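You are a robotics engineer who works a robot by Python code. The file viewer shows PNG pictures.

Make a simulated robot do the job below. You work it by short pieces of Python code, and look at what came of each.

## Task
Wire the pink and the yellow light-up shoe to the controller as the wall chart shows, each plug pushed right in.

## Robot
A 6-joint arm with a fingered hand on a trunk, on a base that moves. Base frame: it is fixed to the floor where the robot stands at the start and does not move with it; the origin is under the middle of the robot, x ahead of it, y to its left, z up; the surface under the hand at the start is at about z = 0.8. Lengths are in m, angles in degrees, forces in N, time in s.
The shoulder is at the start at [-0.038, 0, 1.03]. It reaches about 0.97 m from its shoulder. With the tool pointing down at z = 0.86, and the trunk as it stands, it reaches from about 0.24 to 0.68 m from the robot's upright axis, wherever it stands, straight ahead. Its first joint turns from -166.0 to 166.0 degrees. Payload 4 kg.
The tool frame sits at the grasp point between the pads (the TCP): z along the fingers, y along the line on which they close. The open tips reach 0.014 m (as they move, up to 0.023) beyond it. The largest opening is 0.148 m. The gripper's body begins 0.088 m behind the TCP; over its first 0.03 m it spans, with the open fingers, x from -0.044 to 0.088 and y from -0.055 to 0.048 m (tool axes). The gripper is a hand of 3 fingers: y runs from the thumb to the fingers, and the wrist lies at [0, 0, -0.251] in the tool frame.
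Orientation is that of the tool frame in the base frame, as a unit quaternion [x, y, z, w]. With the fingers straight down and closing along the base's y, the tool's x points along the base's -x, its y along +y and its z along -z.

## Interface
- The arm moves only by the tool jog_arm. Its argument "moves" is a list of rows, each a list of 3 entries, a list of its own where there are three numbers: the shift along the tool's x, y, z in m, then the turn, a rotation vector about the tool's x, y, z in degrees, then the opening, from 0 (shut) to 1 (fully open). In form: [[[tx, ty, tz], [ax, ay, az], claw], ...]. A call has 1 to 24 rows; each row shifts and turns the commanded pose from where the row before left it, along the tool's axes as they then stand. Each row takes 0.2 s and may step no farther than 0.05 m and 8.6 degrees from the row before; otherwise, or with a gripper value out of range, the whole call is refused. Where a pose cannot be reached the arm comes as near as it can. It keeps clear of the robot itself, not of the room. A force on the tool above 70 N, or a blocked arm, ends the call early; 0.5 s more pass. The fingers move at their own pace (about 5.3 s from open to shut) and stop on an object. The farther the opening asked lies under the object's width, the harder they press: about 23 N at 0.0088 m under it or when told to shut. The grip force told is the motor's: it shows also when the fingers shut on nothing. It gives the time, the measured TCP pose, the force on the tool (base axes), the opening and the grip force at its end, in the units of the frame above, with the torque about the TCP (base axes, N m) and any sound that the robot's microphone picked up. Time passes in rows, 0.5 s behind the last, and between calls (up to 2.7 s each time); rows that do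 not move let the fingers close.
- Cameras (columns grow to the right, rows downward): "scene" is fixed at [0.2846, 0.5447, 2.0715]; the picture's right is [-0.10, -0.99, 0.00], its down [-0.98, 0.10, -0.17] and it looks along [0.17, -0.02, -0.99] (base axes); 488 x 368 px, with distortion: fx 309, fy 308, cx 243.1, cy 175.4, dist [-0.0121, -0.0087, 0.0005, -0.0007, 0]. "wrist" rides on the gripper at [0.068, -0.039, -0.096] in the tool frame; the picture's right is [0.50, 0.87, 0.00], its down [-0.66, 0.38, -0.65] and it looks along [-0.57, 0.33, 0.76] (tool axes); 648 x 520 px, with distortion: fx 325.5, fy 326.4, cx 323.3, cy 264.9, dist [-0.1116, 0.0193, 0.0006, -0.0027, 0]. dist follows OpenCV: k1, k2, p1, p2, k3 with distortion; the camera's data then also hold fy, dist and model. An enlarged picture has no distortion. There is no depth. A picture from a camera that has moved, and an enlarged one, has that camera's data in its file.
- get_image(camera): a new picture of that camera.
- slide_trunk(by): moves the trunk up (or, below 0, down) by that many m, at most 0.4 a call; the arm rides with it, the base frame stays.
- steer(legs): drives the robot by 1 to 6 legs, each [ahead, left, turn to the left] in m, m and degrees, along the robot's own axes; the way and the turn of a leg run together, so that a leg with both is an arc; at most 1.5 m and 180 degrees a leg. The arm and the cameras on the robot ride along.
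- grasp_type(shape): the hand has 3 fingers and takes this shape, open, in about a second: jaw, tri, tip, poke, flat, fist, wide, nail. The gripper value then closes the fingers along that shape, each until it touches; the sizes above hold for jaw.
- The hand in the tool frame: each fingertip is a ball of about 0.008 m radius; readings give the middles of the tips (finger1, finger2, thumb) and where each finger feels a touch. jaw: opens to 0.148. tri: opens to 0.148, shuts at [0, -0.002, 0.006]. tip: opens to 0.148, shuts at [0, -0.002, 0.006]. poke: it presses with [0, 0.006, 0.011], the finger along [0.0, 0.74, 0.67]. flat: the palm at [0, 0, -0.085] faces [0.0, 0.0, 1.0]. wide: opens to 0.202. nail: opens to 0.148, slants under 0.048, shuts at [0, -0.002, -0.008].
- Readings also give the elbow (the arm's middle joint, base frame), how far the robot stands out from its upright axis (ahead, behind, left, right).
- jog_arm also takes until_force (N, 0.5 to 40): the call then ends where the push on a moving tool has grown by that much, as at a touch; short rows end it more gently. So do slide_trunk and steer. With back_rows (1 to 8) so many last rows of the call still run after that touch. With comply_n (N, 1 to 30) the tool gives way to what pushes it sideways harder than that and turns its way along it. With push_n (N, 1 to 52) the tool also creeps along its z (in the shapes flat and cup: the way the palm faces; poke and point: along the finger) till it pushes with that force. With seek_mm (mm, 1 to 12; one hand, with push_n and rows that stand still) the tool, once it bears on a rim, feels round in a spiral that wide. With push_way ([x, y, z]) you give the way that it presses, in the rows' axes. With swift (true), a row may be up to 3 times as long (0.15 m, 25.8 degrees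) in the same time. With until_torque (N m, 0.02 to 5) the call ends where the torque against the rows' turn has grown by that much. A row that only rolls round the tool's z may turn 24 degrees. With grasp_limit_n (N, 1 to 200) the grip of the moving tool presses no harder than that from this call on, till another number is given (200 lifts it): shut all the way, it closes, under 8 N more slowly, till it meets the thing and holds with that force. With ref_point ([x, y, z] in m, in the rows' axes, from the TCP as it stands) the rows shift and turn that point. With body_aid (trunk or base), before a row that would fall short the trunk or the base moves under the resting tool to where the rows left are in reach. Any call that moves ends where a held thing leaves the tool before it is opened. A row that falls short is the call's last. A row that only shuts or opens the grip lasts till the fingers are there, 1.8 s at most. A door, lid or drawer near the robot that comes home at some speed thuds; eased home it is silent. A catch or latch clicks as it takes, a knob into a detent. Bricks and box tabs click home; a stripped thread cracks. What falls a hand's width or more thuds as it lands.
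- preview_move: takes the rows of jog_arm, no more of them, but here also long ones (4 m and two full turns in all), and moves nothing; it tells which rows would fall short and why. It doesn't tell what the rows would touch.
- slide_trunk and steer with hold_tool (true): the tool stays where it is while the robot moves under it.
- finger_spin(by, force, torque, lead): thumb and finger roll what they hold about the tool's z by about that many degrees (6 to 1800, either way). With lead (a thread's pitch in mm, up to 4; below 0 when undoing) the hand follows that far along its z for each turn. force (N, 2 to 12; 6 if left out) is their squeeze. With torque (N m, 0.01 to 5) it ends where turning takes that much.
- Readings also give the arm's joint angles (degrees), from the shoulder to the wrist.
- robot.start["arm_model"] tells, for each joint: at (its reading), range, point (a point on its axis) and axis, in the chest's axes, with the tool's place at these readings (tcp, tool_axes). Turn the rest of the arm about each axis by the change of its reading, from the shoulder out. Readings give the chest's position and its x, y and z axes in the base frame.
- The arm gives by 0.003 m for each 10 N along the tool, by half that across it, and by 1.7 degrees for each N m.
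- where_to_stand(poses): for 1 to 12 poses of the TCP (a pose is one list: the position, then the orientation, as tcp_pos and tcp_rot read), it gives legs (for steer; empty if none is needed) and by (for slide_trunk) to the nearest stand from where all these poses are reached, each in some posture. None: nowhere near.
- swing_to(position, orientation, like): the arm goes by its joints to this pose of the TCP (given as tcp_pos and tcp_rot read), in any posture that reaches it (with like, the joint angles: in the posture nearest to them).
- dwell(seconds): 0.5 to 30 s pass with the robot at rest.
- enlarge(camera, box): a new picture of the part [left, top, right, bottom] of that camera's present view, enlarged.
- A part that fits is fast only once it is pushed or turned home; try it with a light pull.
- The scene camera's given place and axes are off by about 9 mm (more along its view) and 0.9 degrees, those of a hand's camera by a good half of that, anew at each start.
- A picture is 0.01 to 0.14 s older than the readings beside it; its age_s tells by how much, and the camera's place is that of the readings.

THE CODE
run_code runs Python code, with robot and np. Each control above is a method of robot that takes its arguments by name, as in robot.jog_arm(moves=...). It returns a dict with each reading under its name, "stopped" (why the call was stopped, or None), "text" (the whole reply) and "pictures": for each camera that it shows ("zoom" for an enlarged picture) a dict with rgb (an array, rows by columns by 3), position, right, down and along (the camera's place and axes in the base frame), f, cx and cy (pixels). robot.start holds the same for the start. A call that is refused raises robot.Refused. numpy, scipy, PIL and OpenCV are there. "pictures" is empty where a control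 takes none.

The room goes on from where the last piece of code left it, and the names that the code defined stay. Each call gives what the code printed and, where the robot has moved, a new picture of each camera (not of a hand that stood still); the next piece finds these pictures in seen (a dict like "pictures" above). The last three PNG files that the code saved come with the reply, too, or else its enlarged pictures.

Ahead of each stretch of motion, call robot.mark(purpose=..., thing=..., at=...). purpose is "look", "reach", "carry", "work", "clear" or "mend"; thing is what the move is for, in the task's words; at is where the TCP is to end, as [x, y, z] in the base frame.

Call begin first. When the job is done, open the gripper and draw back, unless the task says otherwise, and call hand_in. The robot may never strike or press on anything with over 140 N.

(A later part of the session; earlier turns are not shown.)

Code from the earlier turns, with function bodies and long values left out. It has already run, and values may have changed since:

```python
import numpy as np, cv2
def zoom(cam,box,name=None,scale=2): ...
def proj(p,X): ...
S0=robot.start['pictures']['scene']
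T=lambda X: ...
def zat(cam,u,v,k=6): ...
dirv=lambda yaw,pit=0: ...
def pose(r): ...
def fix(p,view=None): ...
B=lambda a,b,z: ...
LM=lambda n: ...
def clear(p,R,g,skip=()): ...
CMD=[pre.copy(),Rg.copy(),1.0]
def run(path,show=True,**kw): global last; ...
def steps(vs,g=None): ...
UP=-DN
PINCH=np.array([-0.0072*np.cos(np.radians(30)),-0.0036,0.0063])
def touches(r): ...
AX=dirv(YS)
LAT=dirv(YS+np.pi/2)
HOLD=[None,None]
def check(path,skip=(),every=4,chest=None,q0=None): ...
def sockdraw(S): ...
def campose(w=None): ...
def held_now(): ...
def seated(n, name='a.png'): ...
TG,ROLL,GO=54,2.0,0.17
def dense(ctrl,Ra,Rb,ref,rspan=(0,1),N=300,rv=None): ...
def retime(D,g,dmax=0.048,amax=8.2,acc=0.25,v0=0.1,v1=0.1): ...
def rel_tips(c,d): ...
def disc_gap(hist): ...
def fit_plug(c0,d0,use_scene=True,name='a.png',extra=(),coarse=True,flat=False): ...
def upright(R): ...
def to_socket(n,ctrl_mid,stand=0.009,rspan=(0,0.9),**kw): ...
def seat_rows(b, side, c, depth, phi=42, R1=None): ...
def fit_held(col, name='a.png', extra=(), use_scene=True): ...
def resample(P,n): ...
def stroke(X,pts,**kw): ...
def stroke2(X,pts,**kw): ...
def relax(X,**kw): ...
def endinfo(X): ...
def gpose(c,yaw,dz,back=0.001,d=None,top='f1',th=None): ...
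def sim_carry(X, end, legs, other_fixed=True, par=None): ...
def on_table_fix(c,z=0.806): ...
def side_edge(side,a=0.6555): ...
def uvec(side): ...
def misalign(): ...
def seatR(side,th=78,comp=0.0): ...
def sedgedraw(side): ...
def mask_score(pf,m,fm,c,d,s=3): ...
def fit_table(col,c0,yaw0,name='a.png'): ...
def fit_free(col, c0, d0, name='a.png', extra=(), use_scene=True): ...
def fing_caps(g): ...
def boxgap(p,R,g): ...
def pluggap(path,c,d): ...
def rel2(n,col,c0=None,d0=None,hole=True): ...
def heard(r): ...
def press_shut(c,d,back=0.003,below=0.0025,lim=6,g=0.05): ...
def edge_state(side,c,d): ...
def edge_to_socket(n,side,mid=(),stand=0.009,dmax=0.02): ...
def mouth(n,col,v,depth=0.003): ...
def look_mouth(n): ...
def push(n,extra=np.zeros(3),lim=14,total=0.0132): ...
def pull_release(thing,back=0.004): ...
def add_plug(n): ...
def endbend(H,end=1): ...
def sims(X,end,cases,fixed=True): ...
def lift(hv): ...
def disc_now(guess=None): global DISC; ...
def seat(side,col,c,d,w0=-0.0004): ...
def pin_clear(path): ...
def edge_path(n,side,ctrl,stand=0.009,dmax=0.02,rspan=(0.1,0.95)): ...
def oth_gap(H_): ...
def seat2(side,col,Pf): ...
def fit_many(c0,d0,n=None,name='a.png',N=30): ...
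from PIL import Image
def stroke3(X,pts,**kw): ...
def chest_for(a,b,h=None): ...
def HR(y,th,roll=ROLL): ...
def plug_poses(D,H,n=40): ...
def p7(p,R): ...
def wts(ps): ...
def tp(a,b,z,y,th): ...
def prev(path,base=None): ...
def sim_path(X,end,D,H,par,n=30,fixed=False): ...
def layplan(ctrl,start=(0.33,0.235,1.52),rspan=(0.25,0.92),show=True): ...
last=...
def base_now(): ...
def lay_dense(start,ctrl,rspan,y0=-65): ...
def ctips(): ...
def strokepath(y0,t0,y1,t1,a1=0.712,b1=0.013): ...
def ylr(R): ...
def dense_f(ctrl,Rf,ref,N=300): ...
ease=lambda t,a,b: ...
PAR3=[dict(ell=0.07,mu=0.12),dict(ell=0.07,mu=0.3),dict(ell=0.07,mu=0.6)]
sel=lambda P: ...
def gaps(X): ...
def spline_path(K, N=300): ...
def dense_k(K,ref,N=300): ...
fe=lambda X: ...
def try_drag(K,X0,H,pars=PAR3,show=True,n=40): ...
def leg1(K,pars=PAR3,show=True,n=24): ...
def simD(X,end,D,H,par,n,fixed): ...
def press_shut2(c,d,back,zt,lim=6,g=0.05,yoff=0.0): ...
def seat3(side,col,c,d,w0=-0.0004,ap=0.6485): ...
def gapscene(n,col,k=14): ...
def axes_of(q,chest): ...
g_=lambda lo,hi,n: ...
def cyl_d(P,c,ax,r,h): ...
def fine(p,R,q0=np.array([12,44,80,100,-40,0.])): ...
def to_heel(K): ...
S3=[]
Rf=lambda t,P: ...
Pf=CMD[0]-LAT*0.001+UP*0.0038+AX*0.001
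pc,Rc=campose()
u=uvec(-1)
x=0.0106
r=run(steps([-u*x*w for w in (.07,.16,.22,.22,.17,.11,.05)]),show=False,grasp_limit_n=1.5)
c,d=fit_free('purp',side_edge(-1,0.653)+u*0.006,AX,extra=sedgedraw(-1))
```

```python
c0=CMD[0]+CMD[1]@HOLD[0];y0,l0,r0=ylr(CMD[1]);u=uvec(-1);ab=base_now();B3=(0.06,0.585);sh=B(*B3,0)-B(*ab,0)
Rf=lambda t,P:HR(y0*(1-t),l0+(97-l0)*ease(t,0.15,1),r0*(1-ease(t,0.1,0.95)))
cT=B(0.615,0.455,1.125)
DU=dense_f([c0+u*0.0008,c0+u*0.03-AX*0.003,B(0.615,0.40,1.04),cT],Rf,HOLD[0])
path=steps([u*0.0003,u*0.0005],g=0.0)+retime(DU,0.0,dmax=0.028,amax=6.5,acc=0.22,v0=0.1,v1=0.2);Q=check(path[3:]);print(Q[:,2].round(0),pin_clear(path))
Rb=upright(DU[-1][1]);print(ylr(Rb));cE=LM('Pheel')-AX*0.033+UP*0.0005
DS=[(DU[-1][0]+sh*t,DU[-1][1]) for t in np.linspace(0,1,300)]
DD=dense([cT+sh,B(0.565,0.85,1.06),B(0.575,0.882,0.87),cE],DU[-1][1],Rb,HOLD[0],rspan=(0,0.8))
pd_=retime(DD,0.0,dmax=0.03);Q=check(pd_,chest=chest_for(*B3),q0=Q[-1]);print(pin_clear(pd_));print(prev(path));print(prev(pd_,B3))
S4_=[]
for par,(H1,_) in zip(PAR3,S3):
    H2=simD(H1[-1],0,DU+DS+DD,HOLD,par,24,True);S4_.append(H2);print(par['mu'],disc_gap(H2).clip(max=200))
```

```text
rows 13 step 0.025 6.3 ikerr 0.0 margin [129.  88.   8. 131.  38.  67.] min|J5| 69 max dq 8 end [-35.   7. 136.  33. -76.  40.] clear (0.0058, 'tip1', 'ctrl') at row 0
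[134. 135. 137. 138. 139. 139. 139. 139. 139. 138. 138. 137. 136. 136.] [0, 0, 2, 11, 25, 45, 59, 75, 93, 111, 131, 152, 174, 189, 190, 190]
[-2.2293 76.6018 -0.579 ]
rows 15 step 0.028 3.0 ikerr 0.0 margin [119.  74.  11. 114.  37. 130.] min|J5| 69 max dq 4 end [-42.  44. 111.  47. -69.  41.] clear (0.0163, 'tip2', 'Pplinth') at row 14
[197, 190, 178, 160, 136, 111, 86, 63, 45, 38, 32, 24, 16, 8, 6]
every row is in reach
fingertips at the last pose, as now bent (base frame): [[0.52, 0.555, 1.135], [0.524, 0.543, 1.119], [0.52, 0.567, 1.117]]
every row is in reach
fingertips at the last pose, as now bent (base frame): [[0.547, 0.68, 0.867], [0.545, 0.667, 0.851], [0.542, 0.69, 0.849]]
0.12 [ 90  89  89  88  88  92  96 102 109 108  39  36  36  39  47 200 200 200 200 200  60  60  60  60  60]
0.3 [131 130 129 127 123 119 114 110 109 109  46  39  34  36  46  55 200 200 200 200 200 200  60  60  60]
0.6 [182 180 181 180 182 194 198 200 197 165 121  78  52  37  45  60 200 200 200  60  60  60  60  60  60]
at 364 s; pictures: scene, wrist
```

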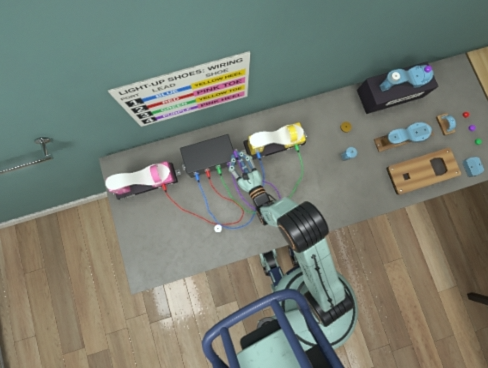

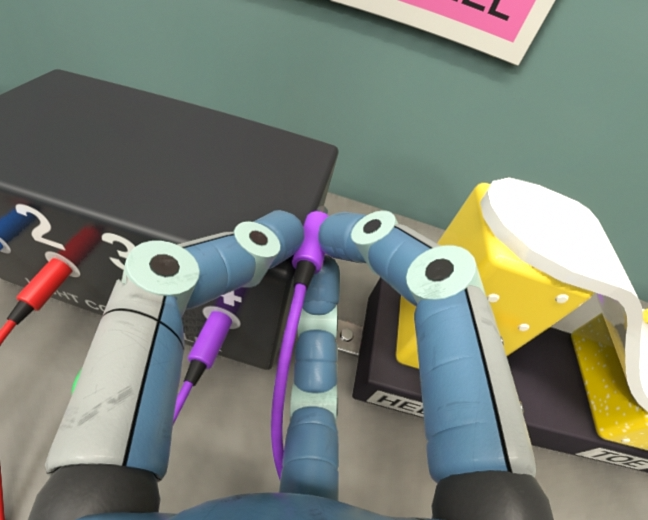

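```python
robot.mark(purpose='carry',thing='second purple plug to the pink heel',at=[float(v) for v in pd_[-1][0]])
r=run(path,show=False,grasp_limit_n=7);print(r['grip_width'],r['finger_force'],r['fingertips'],heard(r))
zoom('scene',[140,90,340,240],'z.png')
c,d=fit_free('purp',*held_now(),use_scene=False)
```

```text
stopped: None | T [0.6065 0.4516 1.1242] err mm [ 1.4 -3.6  0.6] deg [ 0.2   0.2  -0.21] F [-0.9 -0.  -0.1]
0.0078 4.7 [[0.009, 0.0048, 0.0054], [-0.0083, 0.007, 0.0063], [0.0002, -0.0119, 0.0059]] []
wrist: c [0.6168 0.4522 1.1234] yaw 2.0 pitch 19.7 tip [0.6384 0.453  1.1311] inl 116
tips [array([-2.4,  0.6, 11.8]), array([ -5. , -10. ,  -1.9]), array([-5.1, 10.6, -4. ])] touch [array([-2.2,  0.9,  5.6]), array([-4.8, -4.9, -1.6]), array([-5. ,  5.6, -2. ])] tcp [-9.9  0.5  3. ] lean 76.9
at 368 s; pictures: scene, wrist, z.png, a.png
```

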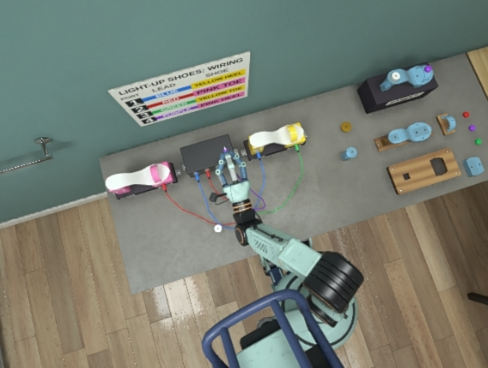

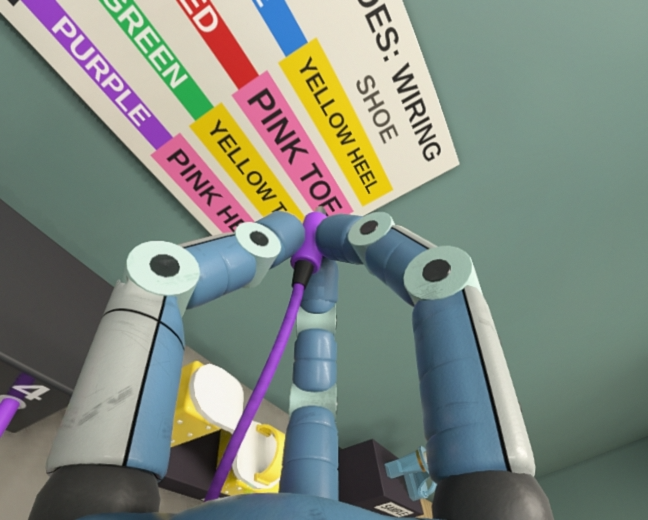

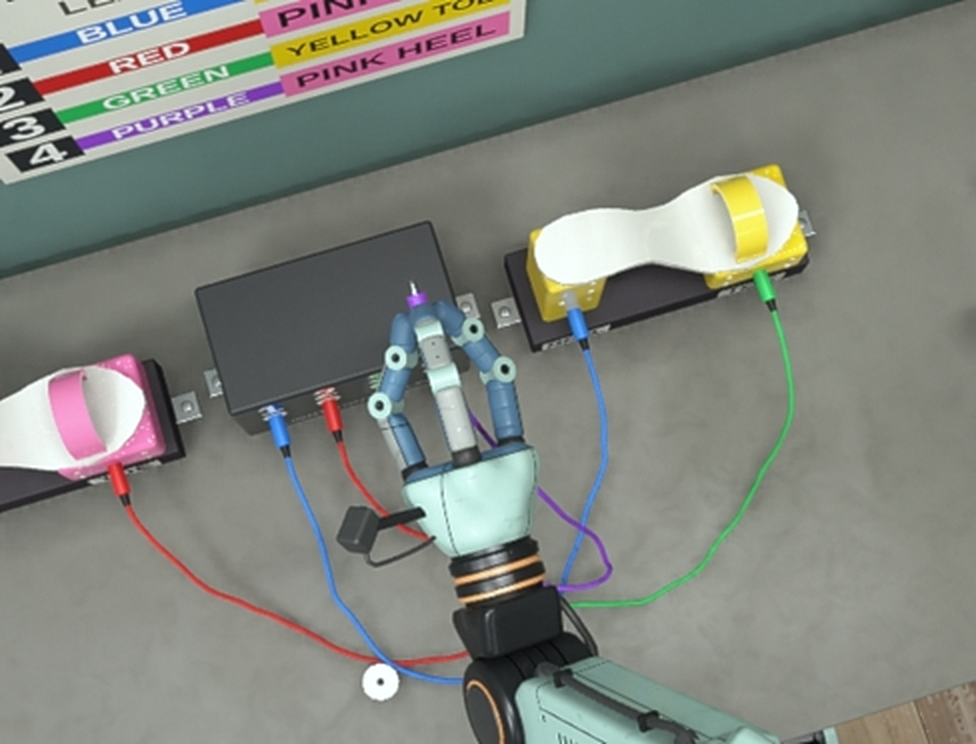

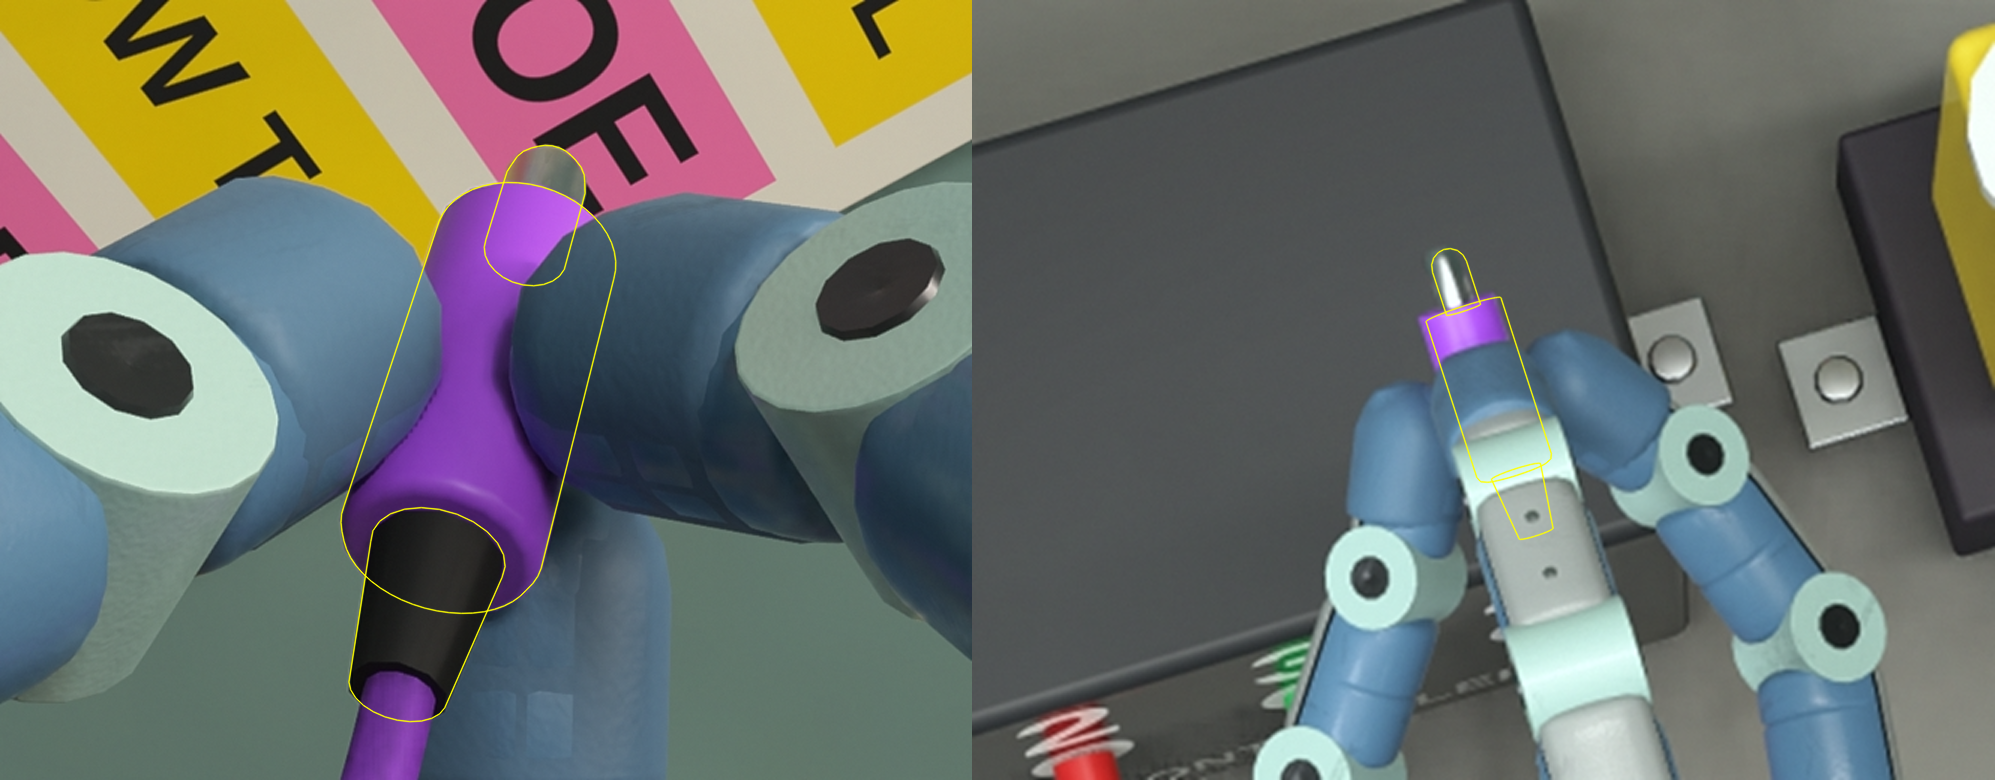

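```python
x,y,h=last['robot x, y, heading'];sh=B(*B3,0)-np.array([x,y,0]);leg=[float(sh@dirv(np.radians(h))),float(sh@dirv(np.radians(h+90))),0.0];print(leg)
r=robot.steer(legs=[leg]);last=r;print(r['stopped'],r['text']);p,R=pose(r);CMD[0],CMD[1]=p,R;print(T(p),base_now())
zoom('scene',[90,100,290,250],'z.png')
c,d=fit_free('purp',*held_now(),use_scene=False);disc_now();seated('p4',None)
```

```text
[-0.04880808975134513, 0.3095500162336906, 0.0]
None clock: 371.1
tcp_pos: [0.4149, 0.8493, 1.1225]
tcp_rot: [0.624, 0.228, 0.737, 0.127]
force: [-0.3, -0.1, 0.5]
wrist_torque: [0.01, -0.02, 0.0]
grip_width: 0.0078
finger_force: 5.0
shape: jaw
fingertips: [[0.009, 0.0048, 0.0054], [-0.0083, 0.007, 0.0063], [0.0002, -0.0119, 0.0059]]
touch: [[0.0041, 0.0025, 0.0067], [-0.006, 0.0027, 0.0063], [-0.0002, -0.0071, 0.006]]
joint angles: [-34.3, 7.1, 0.0, 135.6, 33.2, -76.0, 39.8]
elbow: [0.048, 0.6468, 1.3795]
trunk travel left (down, up): [-0.181, 0.136]
robot x, y, heading: [-0.0383, 0.5836, 9.8]
stands out: [0.514, 0.312, 0.34, 0.26]
chest position: [-0.1077, 0.5721, 1.0347]
chest axes: [[0.9681, 0.1683, -0.1857], [-0.1714, 0.9852, -0.0008], [0.1828, 0.0326, 0.9826]]
[0.5601 0.7614 1.1225] [0.0667 0.581 ]
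wrist: c [0.5688 0.7612 1.124 ] yaw 1.7 pitch 19.6 tip [0.5904 0.7618 1.1317] inl 118
tips [array([-2.1,  0.3, 11.5]), array([ -4.6, -10.2,  -2.2]), array([-4.8, 10.4, -4.2])] touch [array([-2. , -0.2,  6. ]), array([-4.5, -5.4, -2.3]), array([-4.4,  6. , -2.2])] tcp [-9.6  0.2  2.8] lean 77.1
disc [0.4034 0.5641 0.8071] r px 37.1 fill 0.94 moved mm 29.3
p4 gap mm -0.2 yaw 0.2 lat -0.0 inl 96
at 372 s; pictures: scene, wrist, z.png, a.png
```

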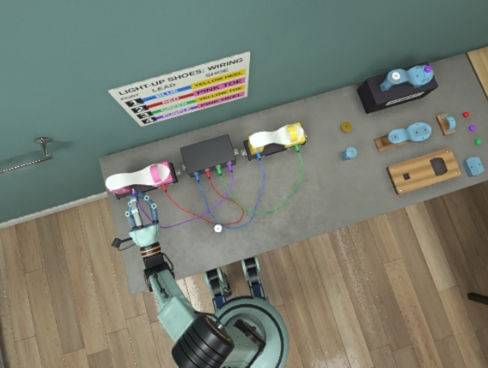

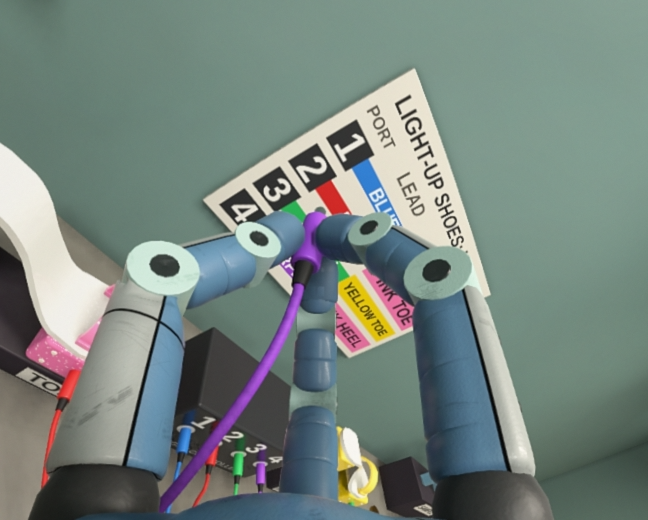

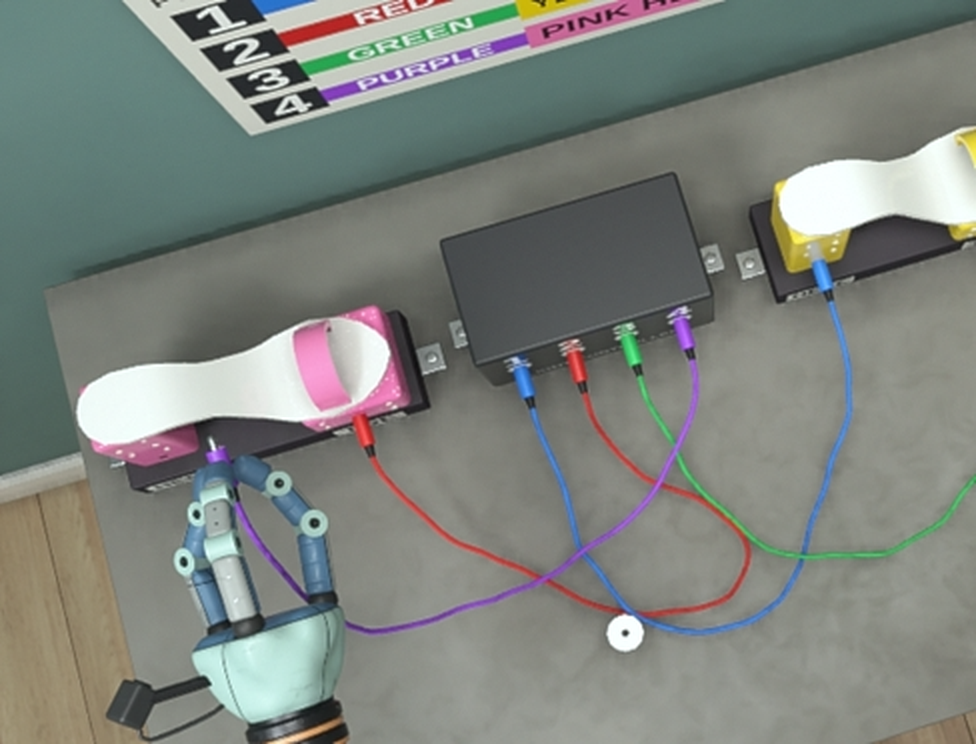

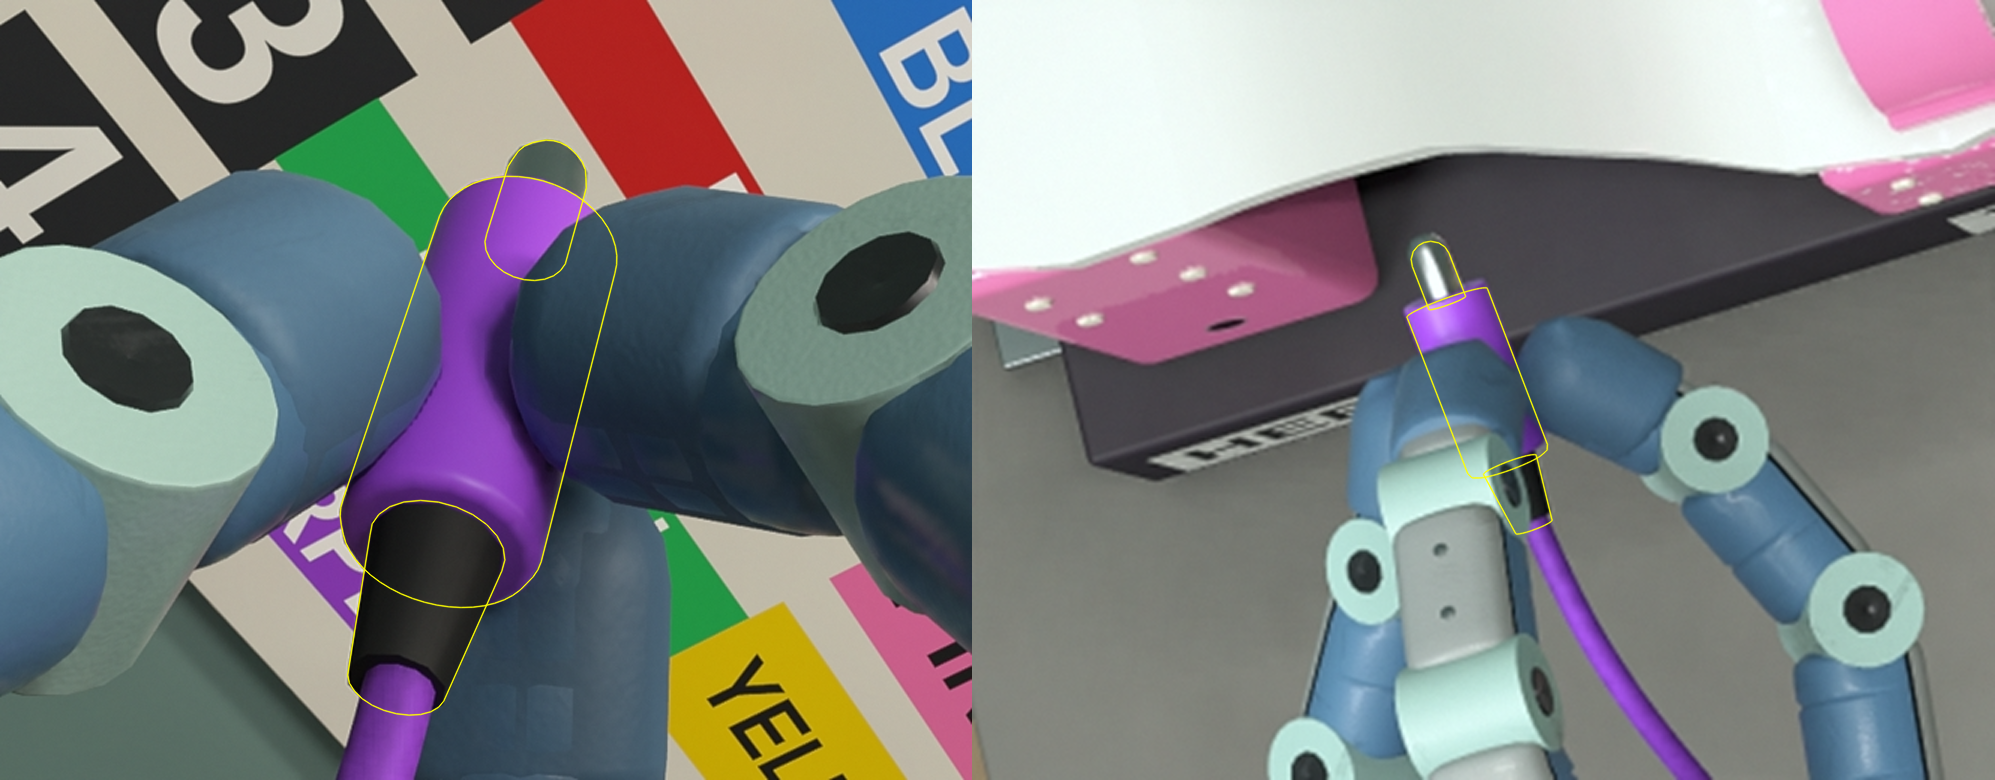

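```python
c0=CMD[0]+CMD[1]@HOLD[0];Rb=upright(CMD[1]);cE=LM('Pheel')-AX*0.034+UP*0.0005
DD=dense([c0,B(0.568,0.84,1.02),B(0.572,0.882,0.865),cE],CMD[1],Rb,HOLD[0],rspan=(0.05,0.8))
path=retime(DD,0.0,dmax=0.028,amax=6,acc=0.22,v0=0.2,v1=0.1);Q=check(path);print(pin_clear(path));pv=prev(path);print(pv);assert pv.startswith('every') and min(pin_clear(path))>=6
r=run(path,show=False);print(r['grip_width'],r['finger_force'],r['fingertips'],heard(r))
v,c,d=rel2('Pheel','purp')
```

```text
rows 16 step 0.026 2.8 ikerr 0.0 margin [120.  74.  11. 116.  36. 130.] min|J5| 70 max dq 4 end [-42.  44. 112.  46. -70.  42.] clear (0.0174, 'tip2', 'Pplinth') at row 15
[193, 184, 170, 152, 132, 111, 88, 67, 50, 43, 38, 32, 24, 16, 9, 7]
every row is in reach
fingertips at the last pose, as now bent (base frame): [[0.443, 0.977, 0.867], [0.443, 0.965, 0.854], [0.439, 0.986, 0.851]]
stopped: None | T [0.6024 0.8818 0.8589] err mm [-1.7 -0.   1.4] deg [ 0.29 -0.22  0.19] F [-0.3  0.9  1.1]
0.0078 5.0 [[0.009, 0.0048, 0.0054], [-0.0083, 0.007, 0.0063], [0.0002, -0.0119, 0.0059]] []
wrist: c [0.6122 0.8818 0.8564] yaw 0.3 pitch -0.6 tip [0.6352 0.8819 0.8562] inl 95
tips [array([-2.1,  0.2, 11.4]), array([ -4.4, -10.3,  -2.3]), array([-4.7, 10.3, -4.4])] touch [array([-0.9, -0.2,  6. ]), array([-4.1, -5.6, -1.8]), array([-4.5,  6.4, -1.3])] tcp [-9.5  0.1  2.6] lean 77.9
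whole [-0.  -0.7  0.6] socket-tip mm [12.5 -0.8 -1.4] yaw 0.1 pitch -0.6
at 375 s; pictures: scene, wrist, a.png
```

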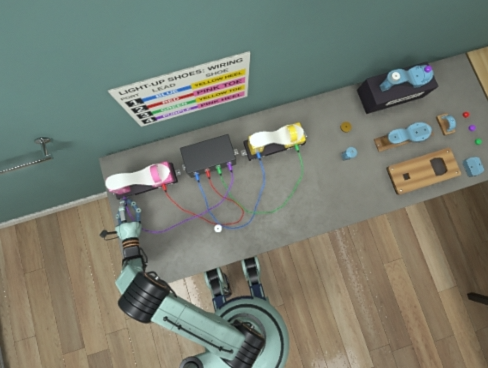

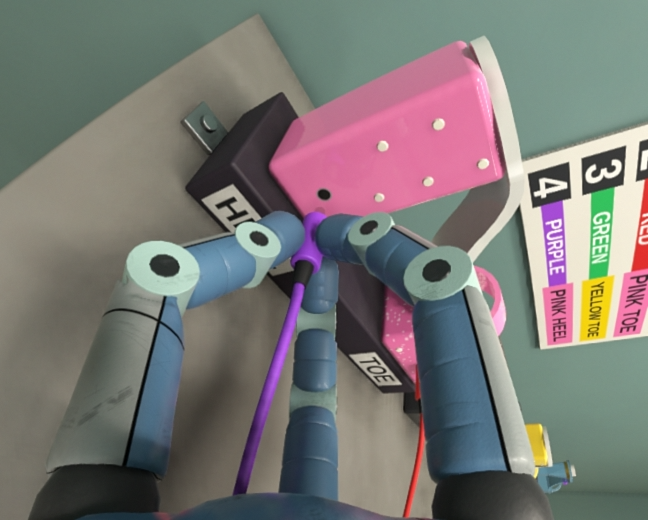

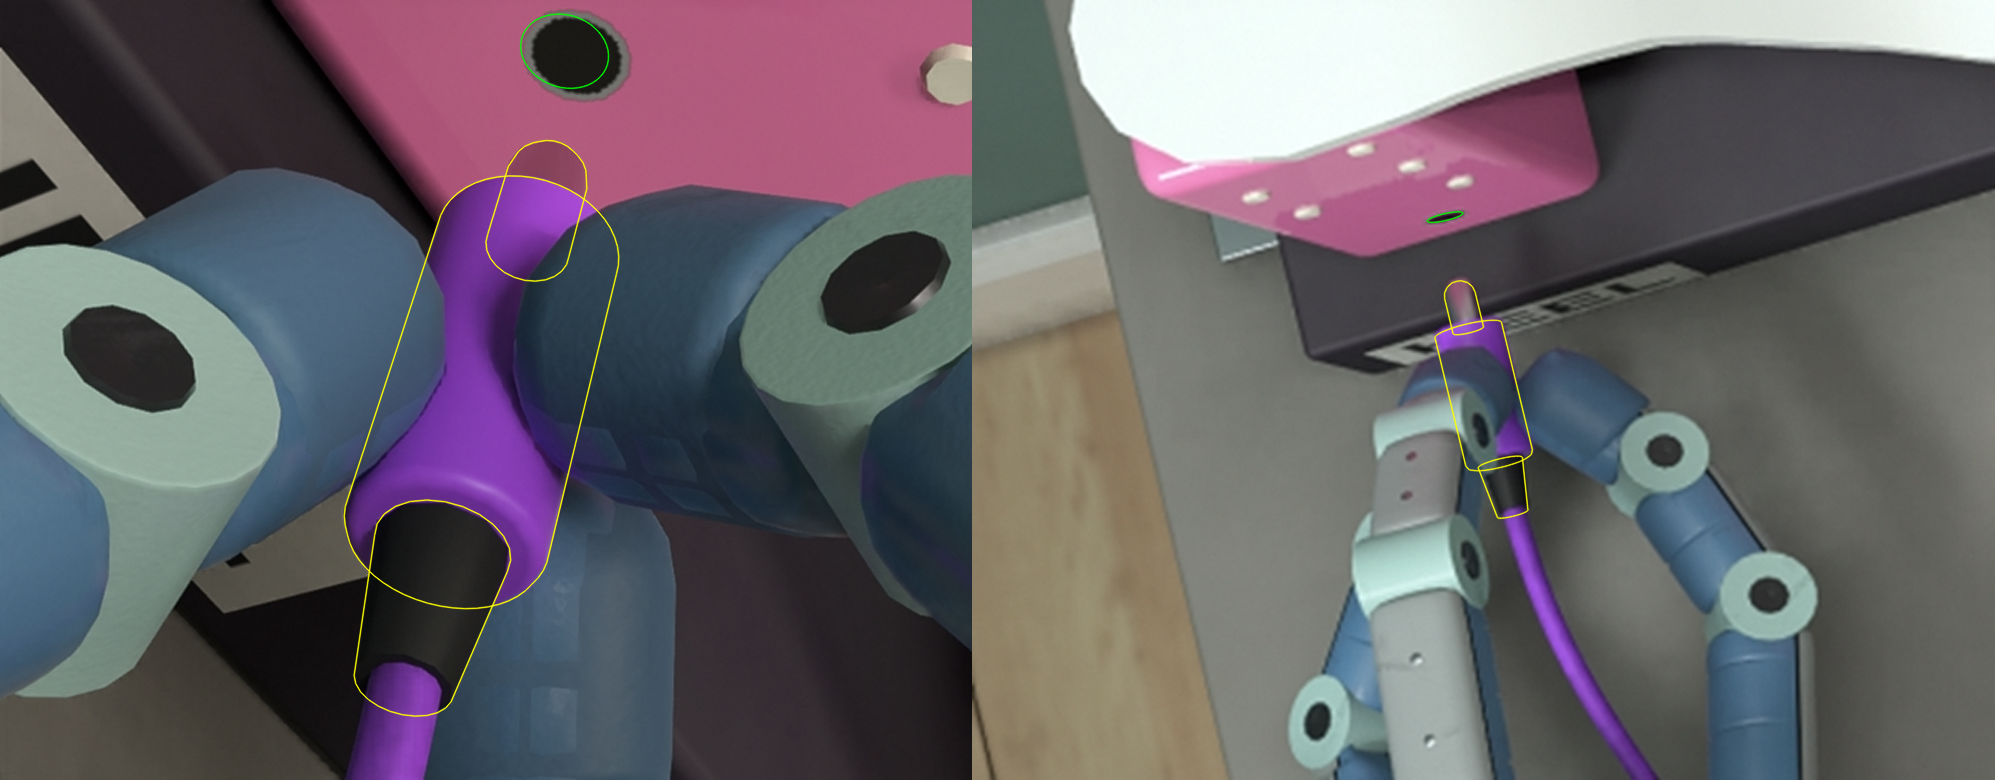

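```python
mouth('pink heel','purple',v);print(heard(last));look_mouth('Pheel')
```

```text
stopped: None | T [0.6185 0.8811 0.8571] err mm [-1.1 -0.   1.4] deg [ 0.13 -0.    0.29] F [-3.5  0.5 -0.5]
0.0071 6.8 [[0.009, 0.0048, 0.0054], [-0.0083, 0.007, 0.0063], [0.0002, -0.0119, 0.0059]]
[]
at 377 s; pictures: scene, wrist, a.png
```

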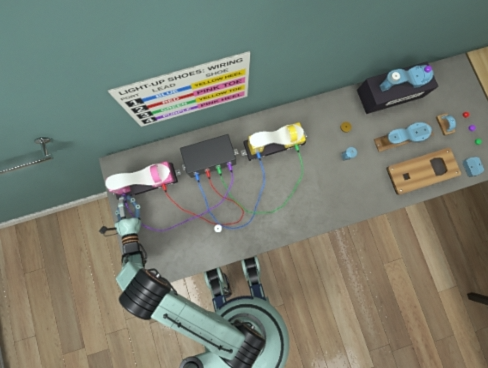

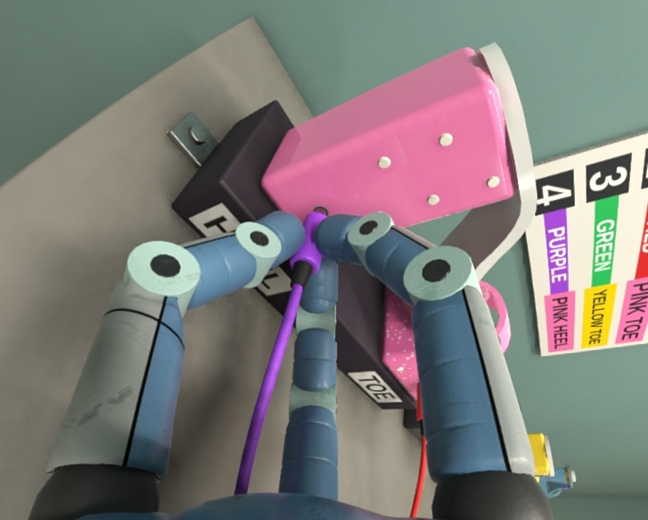

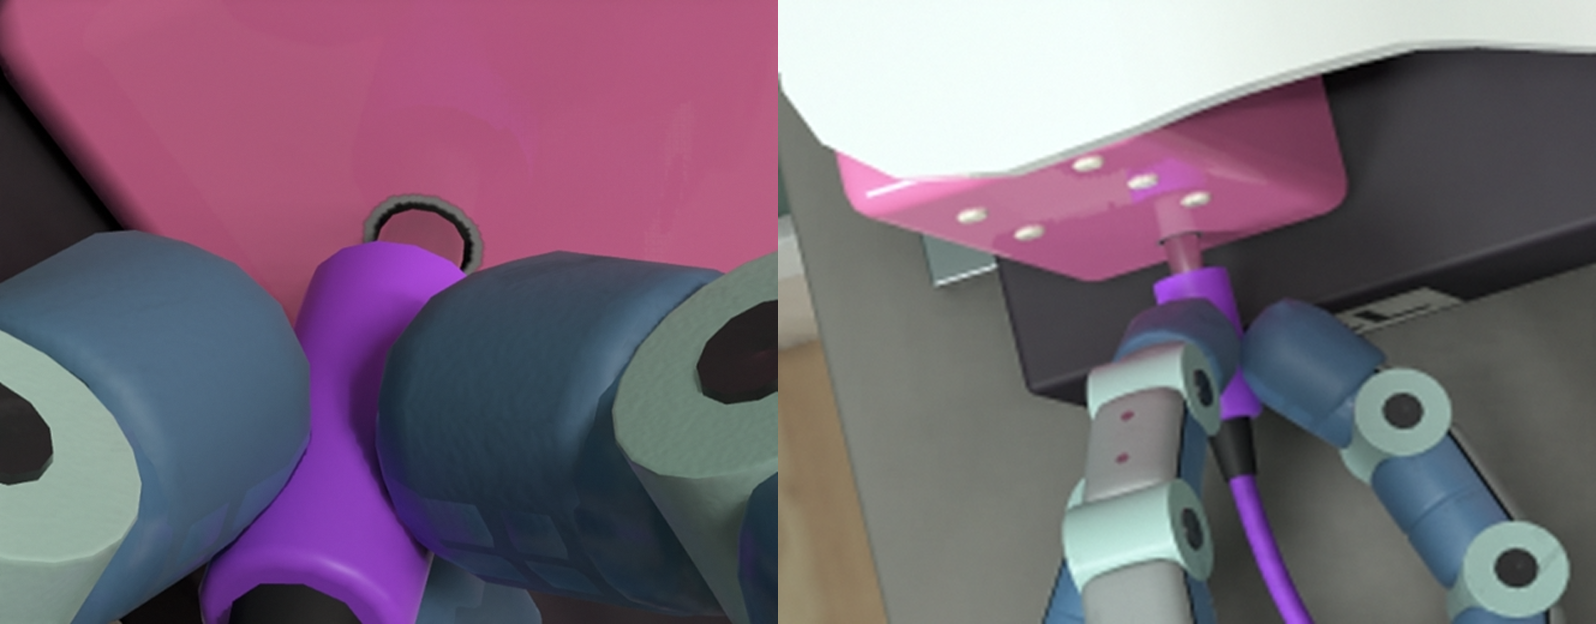

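```python
push('Pheel',total=0.013,lim=15);seated('Pheel',None)
```

```text
stopped: None | T [0.6259 0.8818 0.8584] err mm [-6.7  0.6  2.7] deg [-0.02 -0.21  0.19] F [-11.5   0.2   2.6]
0.0078 14.9 [[0.0076, 0.0045, 0.0042], [-0.0086, 0.0061, 0.0059], [0.0002, -0.0119, 0.0059]] ['heard: snap'] [array([0.6319, 0.8824, 0.8614]), array([0.63  , 0.8759, 0.8545]), array([0.6295, 0.8875, 0.8536])]
Pheel gap mm -0.2 yaw 0.7 lat -0.0 inl 56
at 380 s; pictures: scene, wrist, a.png
```

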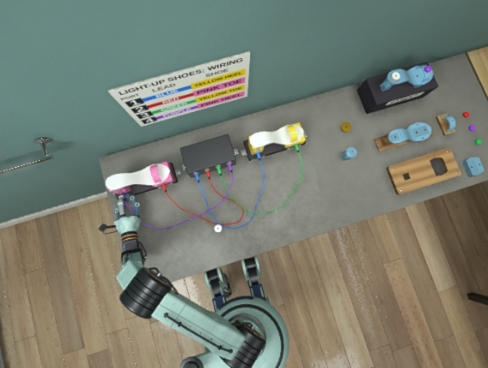

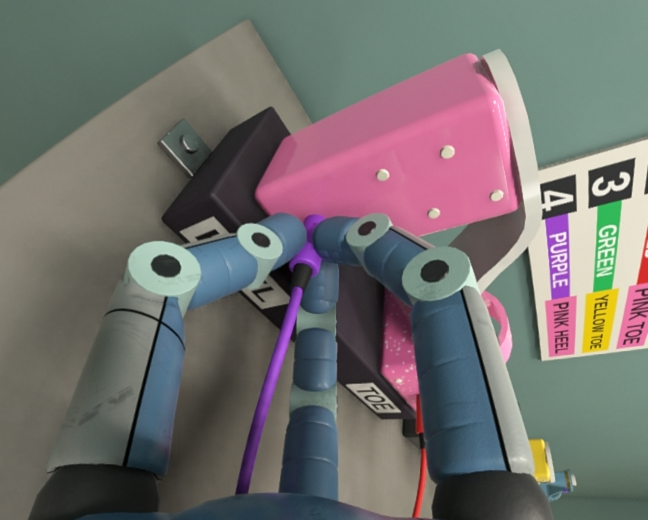

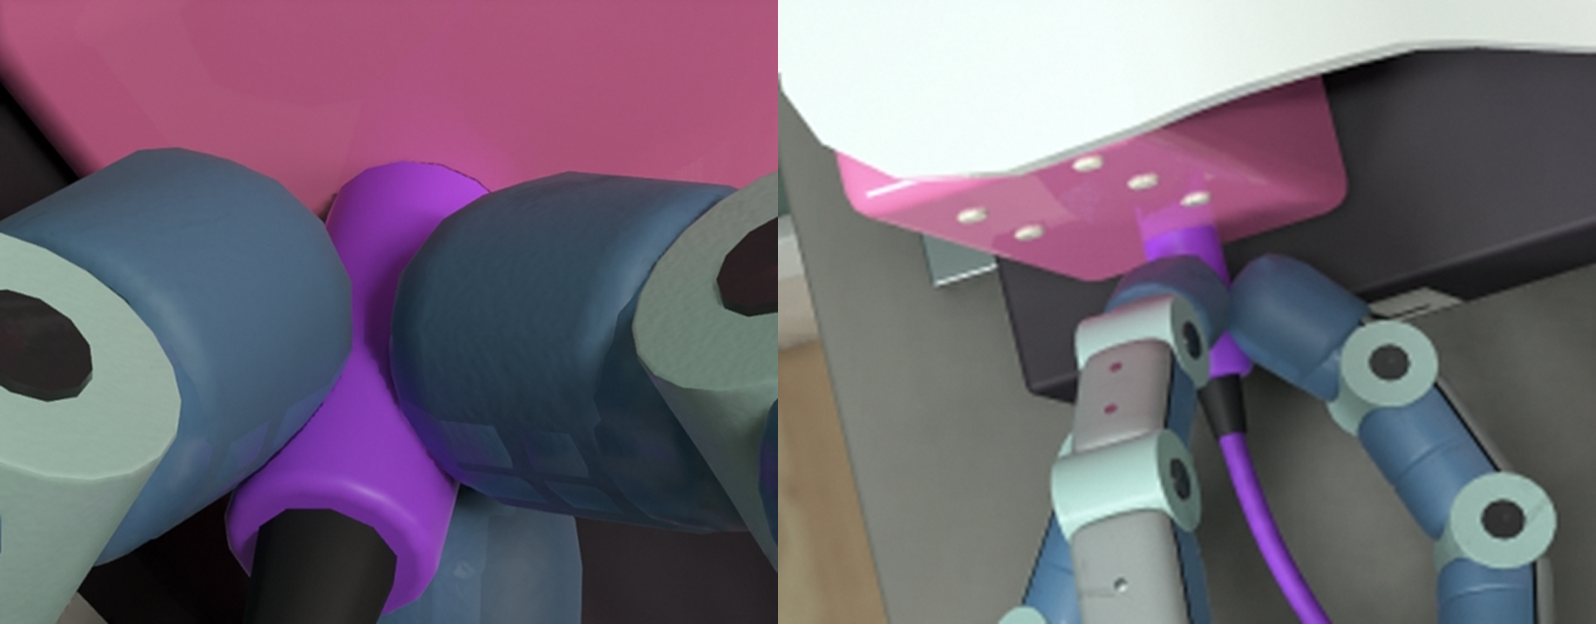

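```python
x=0.0071
r=run(steps([-AX*x*w+UP*0.0003*w for w in (.3,.38,.24,.08)]+[AX*0]*2),show=False);F=np.array(r['mean force'])@AX;print('pull',T(r['mean force']),heard(r))
gp=seated('Pheel',None)[0]
if F>1.0 and not heard(r) and gp<0.0006:
    robot.mark(purpose='clear',thing='purple plug in the pink heel',at=[float(v) for v in B(0.56,0.86,1.0)])
    pa=steps([AX*0.0009,AX*0.0004,UP*0.0003,UP*0.0007,UP*0.0005]);pa=[(p,R,0.0 if i<1 else 0.14) for i,(p,R,g) in enumerate(pa)]
    r=run(pa,show=False);print(r['grip_width'],r['finger_force'],touches(r),heard(r));add_plug('Pheel')
    seated('Pheel',None);S=LM('Pheel');c,d=fit_plug(S-AX*0.013,AX,use_scene=False,extra=sockdraw(S));rel_tips(c,d)
```

```text
stopped: None | T [0.6255 0.8817 0.8581] err mm [0.  0.5 2.1] deg [ 0.15 -0.13  0.15] F [-1.8 -0.8  0.2]
pull [-1.3291  0.1806  0.18  ] []
Pheel gap mm -0.3 yaw 0.4 lat 0.0 inl 57
at 381 s; pictures: scene, wrist, 1484_zoom.png
```

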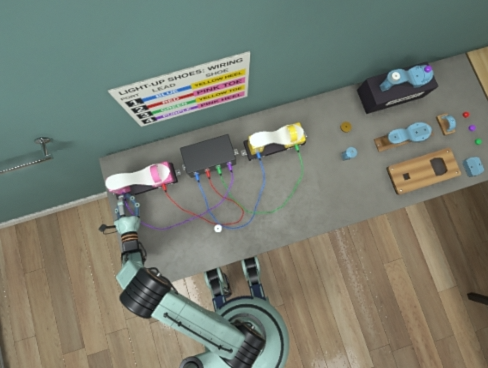

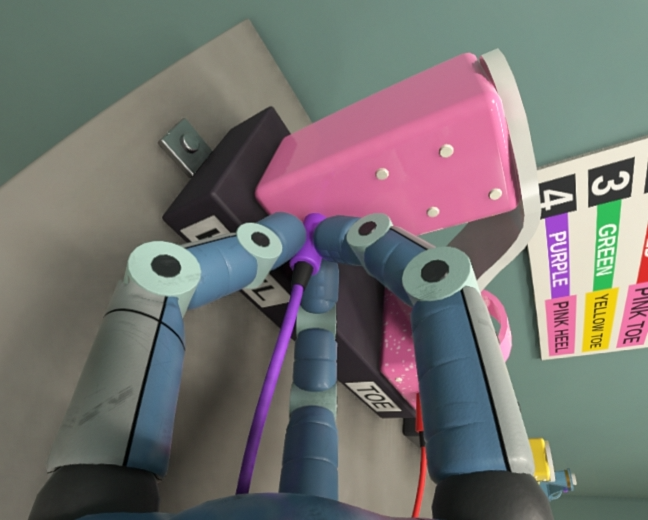

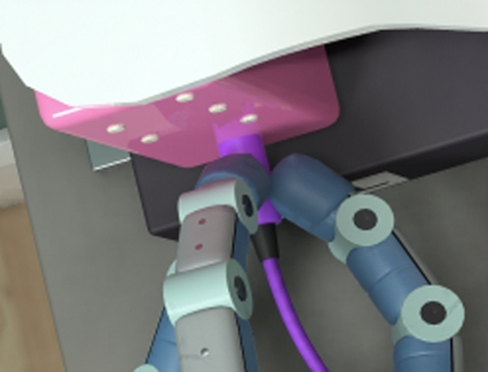

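```python
r=run(steps([-AX*0.0009,-AX*0.0009,-AX*0.0003,AX*0,AX*0]),show=False);F=np.array(r['mean force'])@AX;print('pull',T(r['mean force']),heard(r))
gp=seated('Pheel',None)[0]
if F>1.0 and not heard(r) and gp<0.0006:
    robot.mark(purpose='clear',thing='purple plug in the pink heel',at=[float(v) for v in B(0.56,0.86,1.0)])
    pa=steps([AX*0.0009,AX*0.0004,UP*0.0003,UP*0.0007,UP*0.0005]);pa=[(p,R,0.0 if i<1 else 0.14) for i,(p,R,g) in enumerate(pa)]
    r=run(pa,show=False);print(r['grip_width'],r['finger_force'],touches(r),heard(r));add_plug('Pheel')
    seated('Pheel',None);S=LM('Pheel');c,d=fit_plug(S-AX*0.013,AX,use_scene=False,extra=sockdraw(S));rel_tips(c,d)
```

```text
stopped: None | T [0.6251 0.8815 0.8579] err mm [1.7 0.4 1.9] deg [ 0.15 -0.13  0.15] F [ 5.1 -0.6  0.1]
pull [ 4.1027 -0.0748  0.85  ] []
Pheel gap mm -0.3 yaw 0.8 lat 0.0 inl 58
stopped: None | T [0.6239 0.881  0.8592] err mm [-0.8 -0.1  1.7] deg [ 0.15 -0.13  0.15] F [-1.3 -0.3 -0.5]
0.0204 0.1 [] []
Pheel gap mm -0.2 yaw 1.0 lat 0.0 inl 69
wrist: c [0.6343 0.8814 0.8556] yaw 0.3 pitch 0.4 tip [0.6573 0.8815 0.8558] inl 220
tips rel plug mm (fwd,left,up) [array([-0.2,  0.8, 19.8]), array([ -5.9, -16.2,  -7.4]), array([-5.9, 15.1, -7.6])]
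touch rel plug []
at 384 s; pictures: scene, wrist, a.png
```

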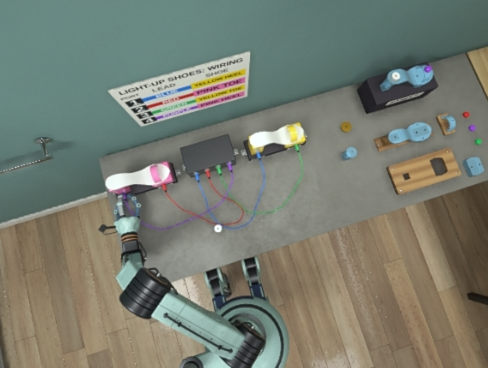

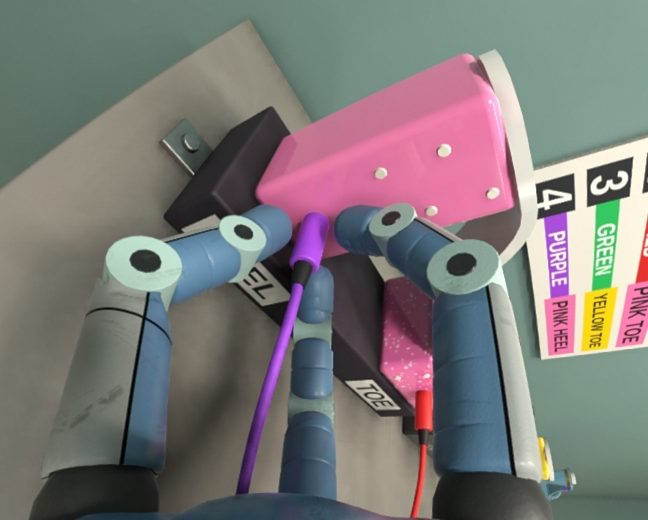

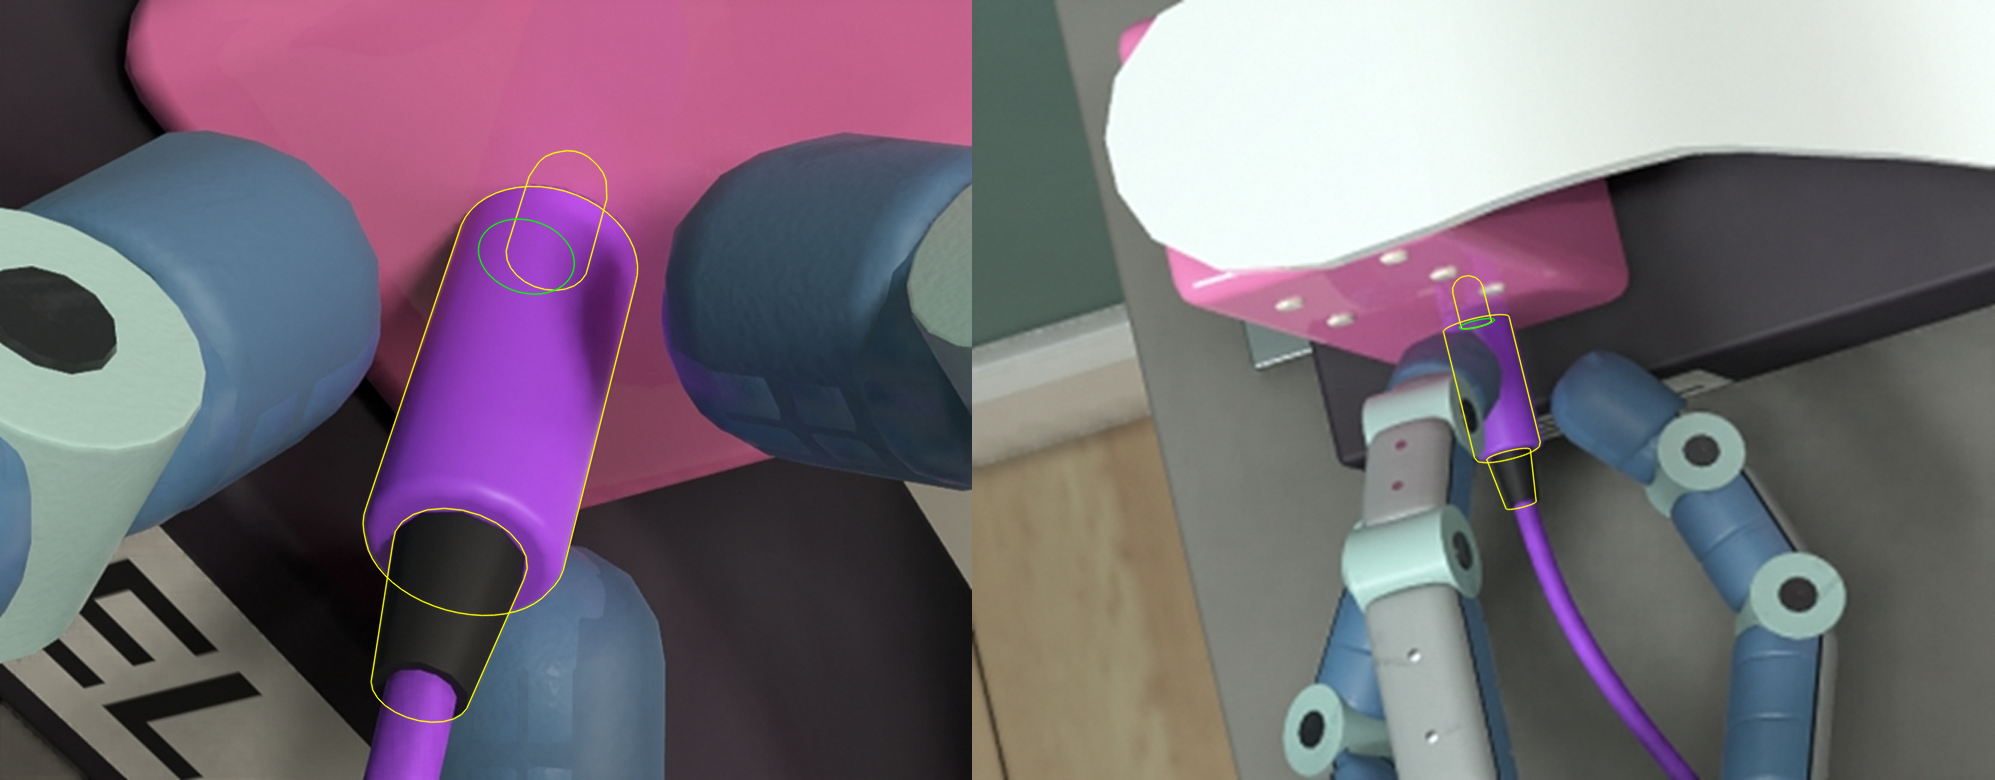

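```python
P0=CMD[0]+CMD[1]@PINCH;P1=P0-AX*0.014+UP*0.022+LAT*0.0005;y0,l0,r0=ylr(CMD[1]);PE=B(0.535,0.87,1.03)
D=dense([P0,P0-AX*0.007+UP*0.004+LAT*0.0005,P1],CMD[1],CMD[1],PINCH,N=30)+dense([P1,P1+UP*0.06-AX*0.025,PE],CMD[1],HR(y0+5,72,0),PINCH,(0.05,1))[1:]
path=retime(D,1.0,dmax=0.03,acc=0.18);path=[(p,R,GO if i<3 else 1.0) for i,(p,R,g) in enumerate(path)]
Q=check([(p,R,min(1,0.17+0.04*max(0,i-2))) for i,(p,R,g) in enumerate(path)],skip=('in_Pheel',));print(clear(*path[-1]));pv=prev(path);print(pv);assert pv.startswith('every')
robot.mark(purpose='clear',thing='purple plug in the pink heel',at=[float(v) for v in path[-1][0]])
r=run(path,show=False);print(r['grip_width'],heard(r),touches(r))
ims=[]
for n in ('Pheel','Ptoe','Yheel','Ytoe','p1','p2','p3','p4'):
    seated(n,None);ims.append(zat('scene',*proj(fix(S0),LM(n)-AX*0.013),k=14)['rgb'][:360,:480])
Image.fromarray(np.vstack([np.hstack(ims[:4]),np.hstack(ims[4:])])).save('a.png');disc_now()
zoom('scene',[95,45,365,250],'z.png')
```

```text
rows 13 step 0.027 1.5 ikerr 0.0 margin [115.  73.  20. 106.  46. 131.] min|J5| 55 max dq 5 end [-49.  11. 127.  58. -55.  24.] clear (0.0043, 'tip0', 'Pheel') at row 0
(0.1244, 'tip1', 'Parch')
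every row is in reach
fingertips at the last pose, as now bent (base frame): [[0.377, 0.953, 1.056], [0.373, 0.936, 1.029], [0.366, 0.966, 1.03]]
stopped: None | T [0.5317 0.8694 1.0407] err mm [ 0.5 -0.3  1.9] deg [ 0.34  0.08 -0.23] F [-0.3 -0.9 -0.6]
0.1474 [] []
Pheel gap mm -0.3 yaw 1.1 lat 0.0 inl 97
Ptoe gap mm 0.3 yaw 2.8 lat -0.5 inl 99
Yheel gap mm -0.3 yaw 0.1 lat -0.0 inl 95
Ytoe gap mm -0.1 yaw 1.6 lat -0.0 inl 94
p1 gap mm -0.2 yaw 1.1 lat -0.1 inl 97
p2 gap mm 0.4 yaw -1.4 lat 0.1 inl 96
p3 gap mm 0.0 yaw 0.9 lat 0.1 inl 95
p4 gap mm -0.2 yaw 0.2 lat -0.0 inl 96
disc [0.4032 0.5641 0.8071] r px 37.1 fill 0.93 moved mm 29.5
at 387 s; pictures: scene, wrist, a.png, z.png
```

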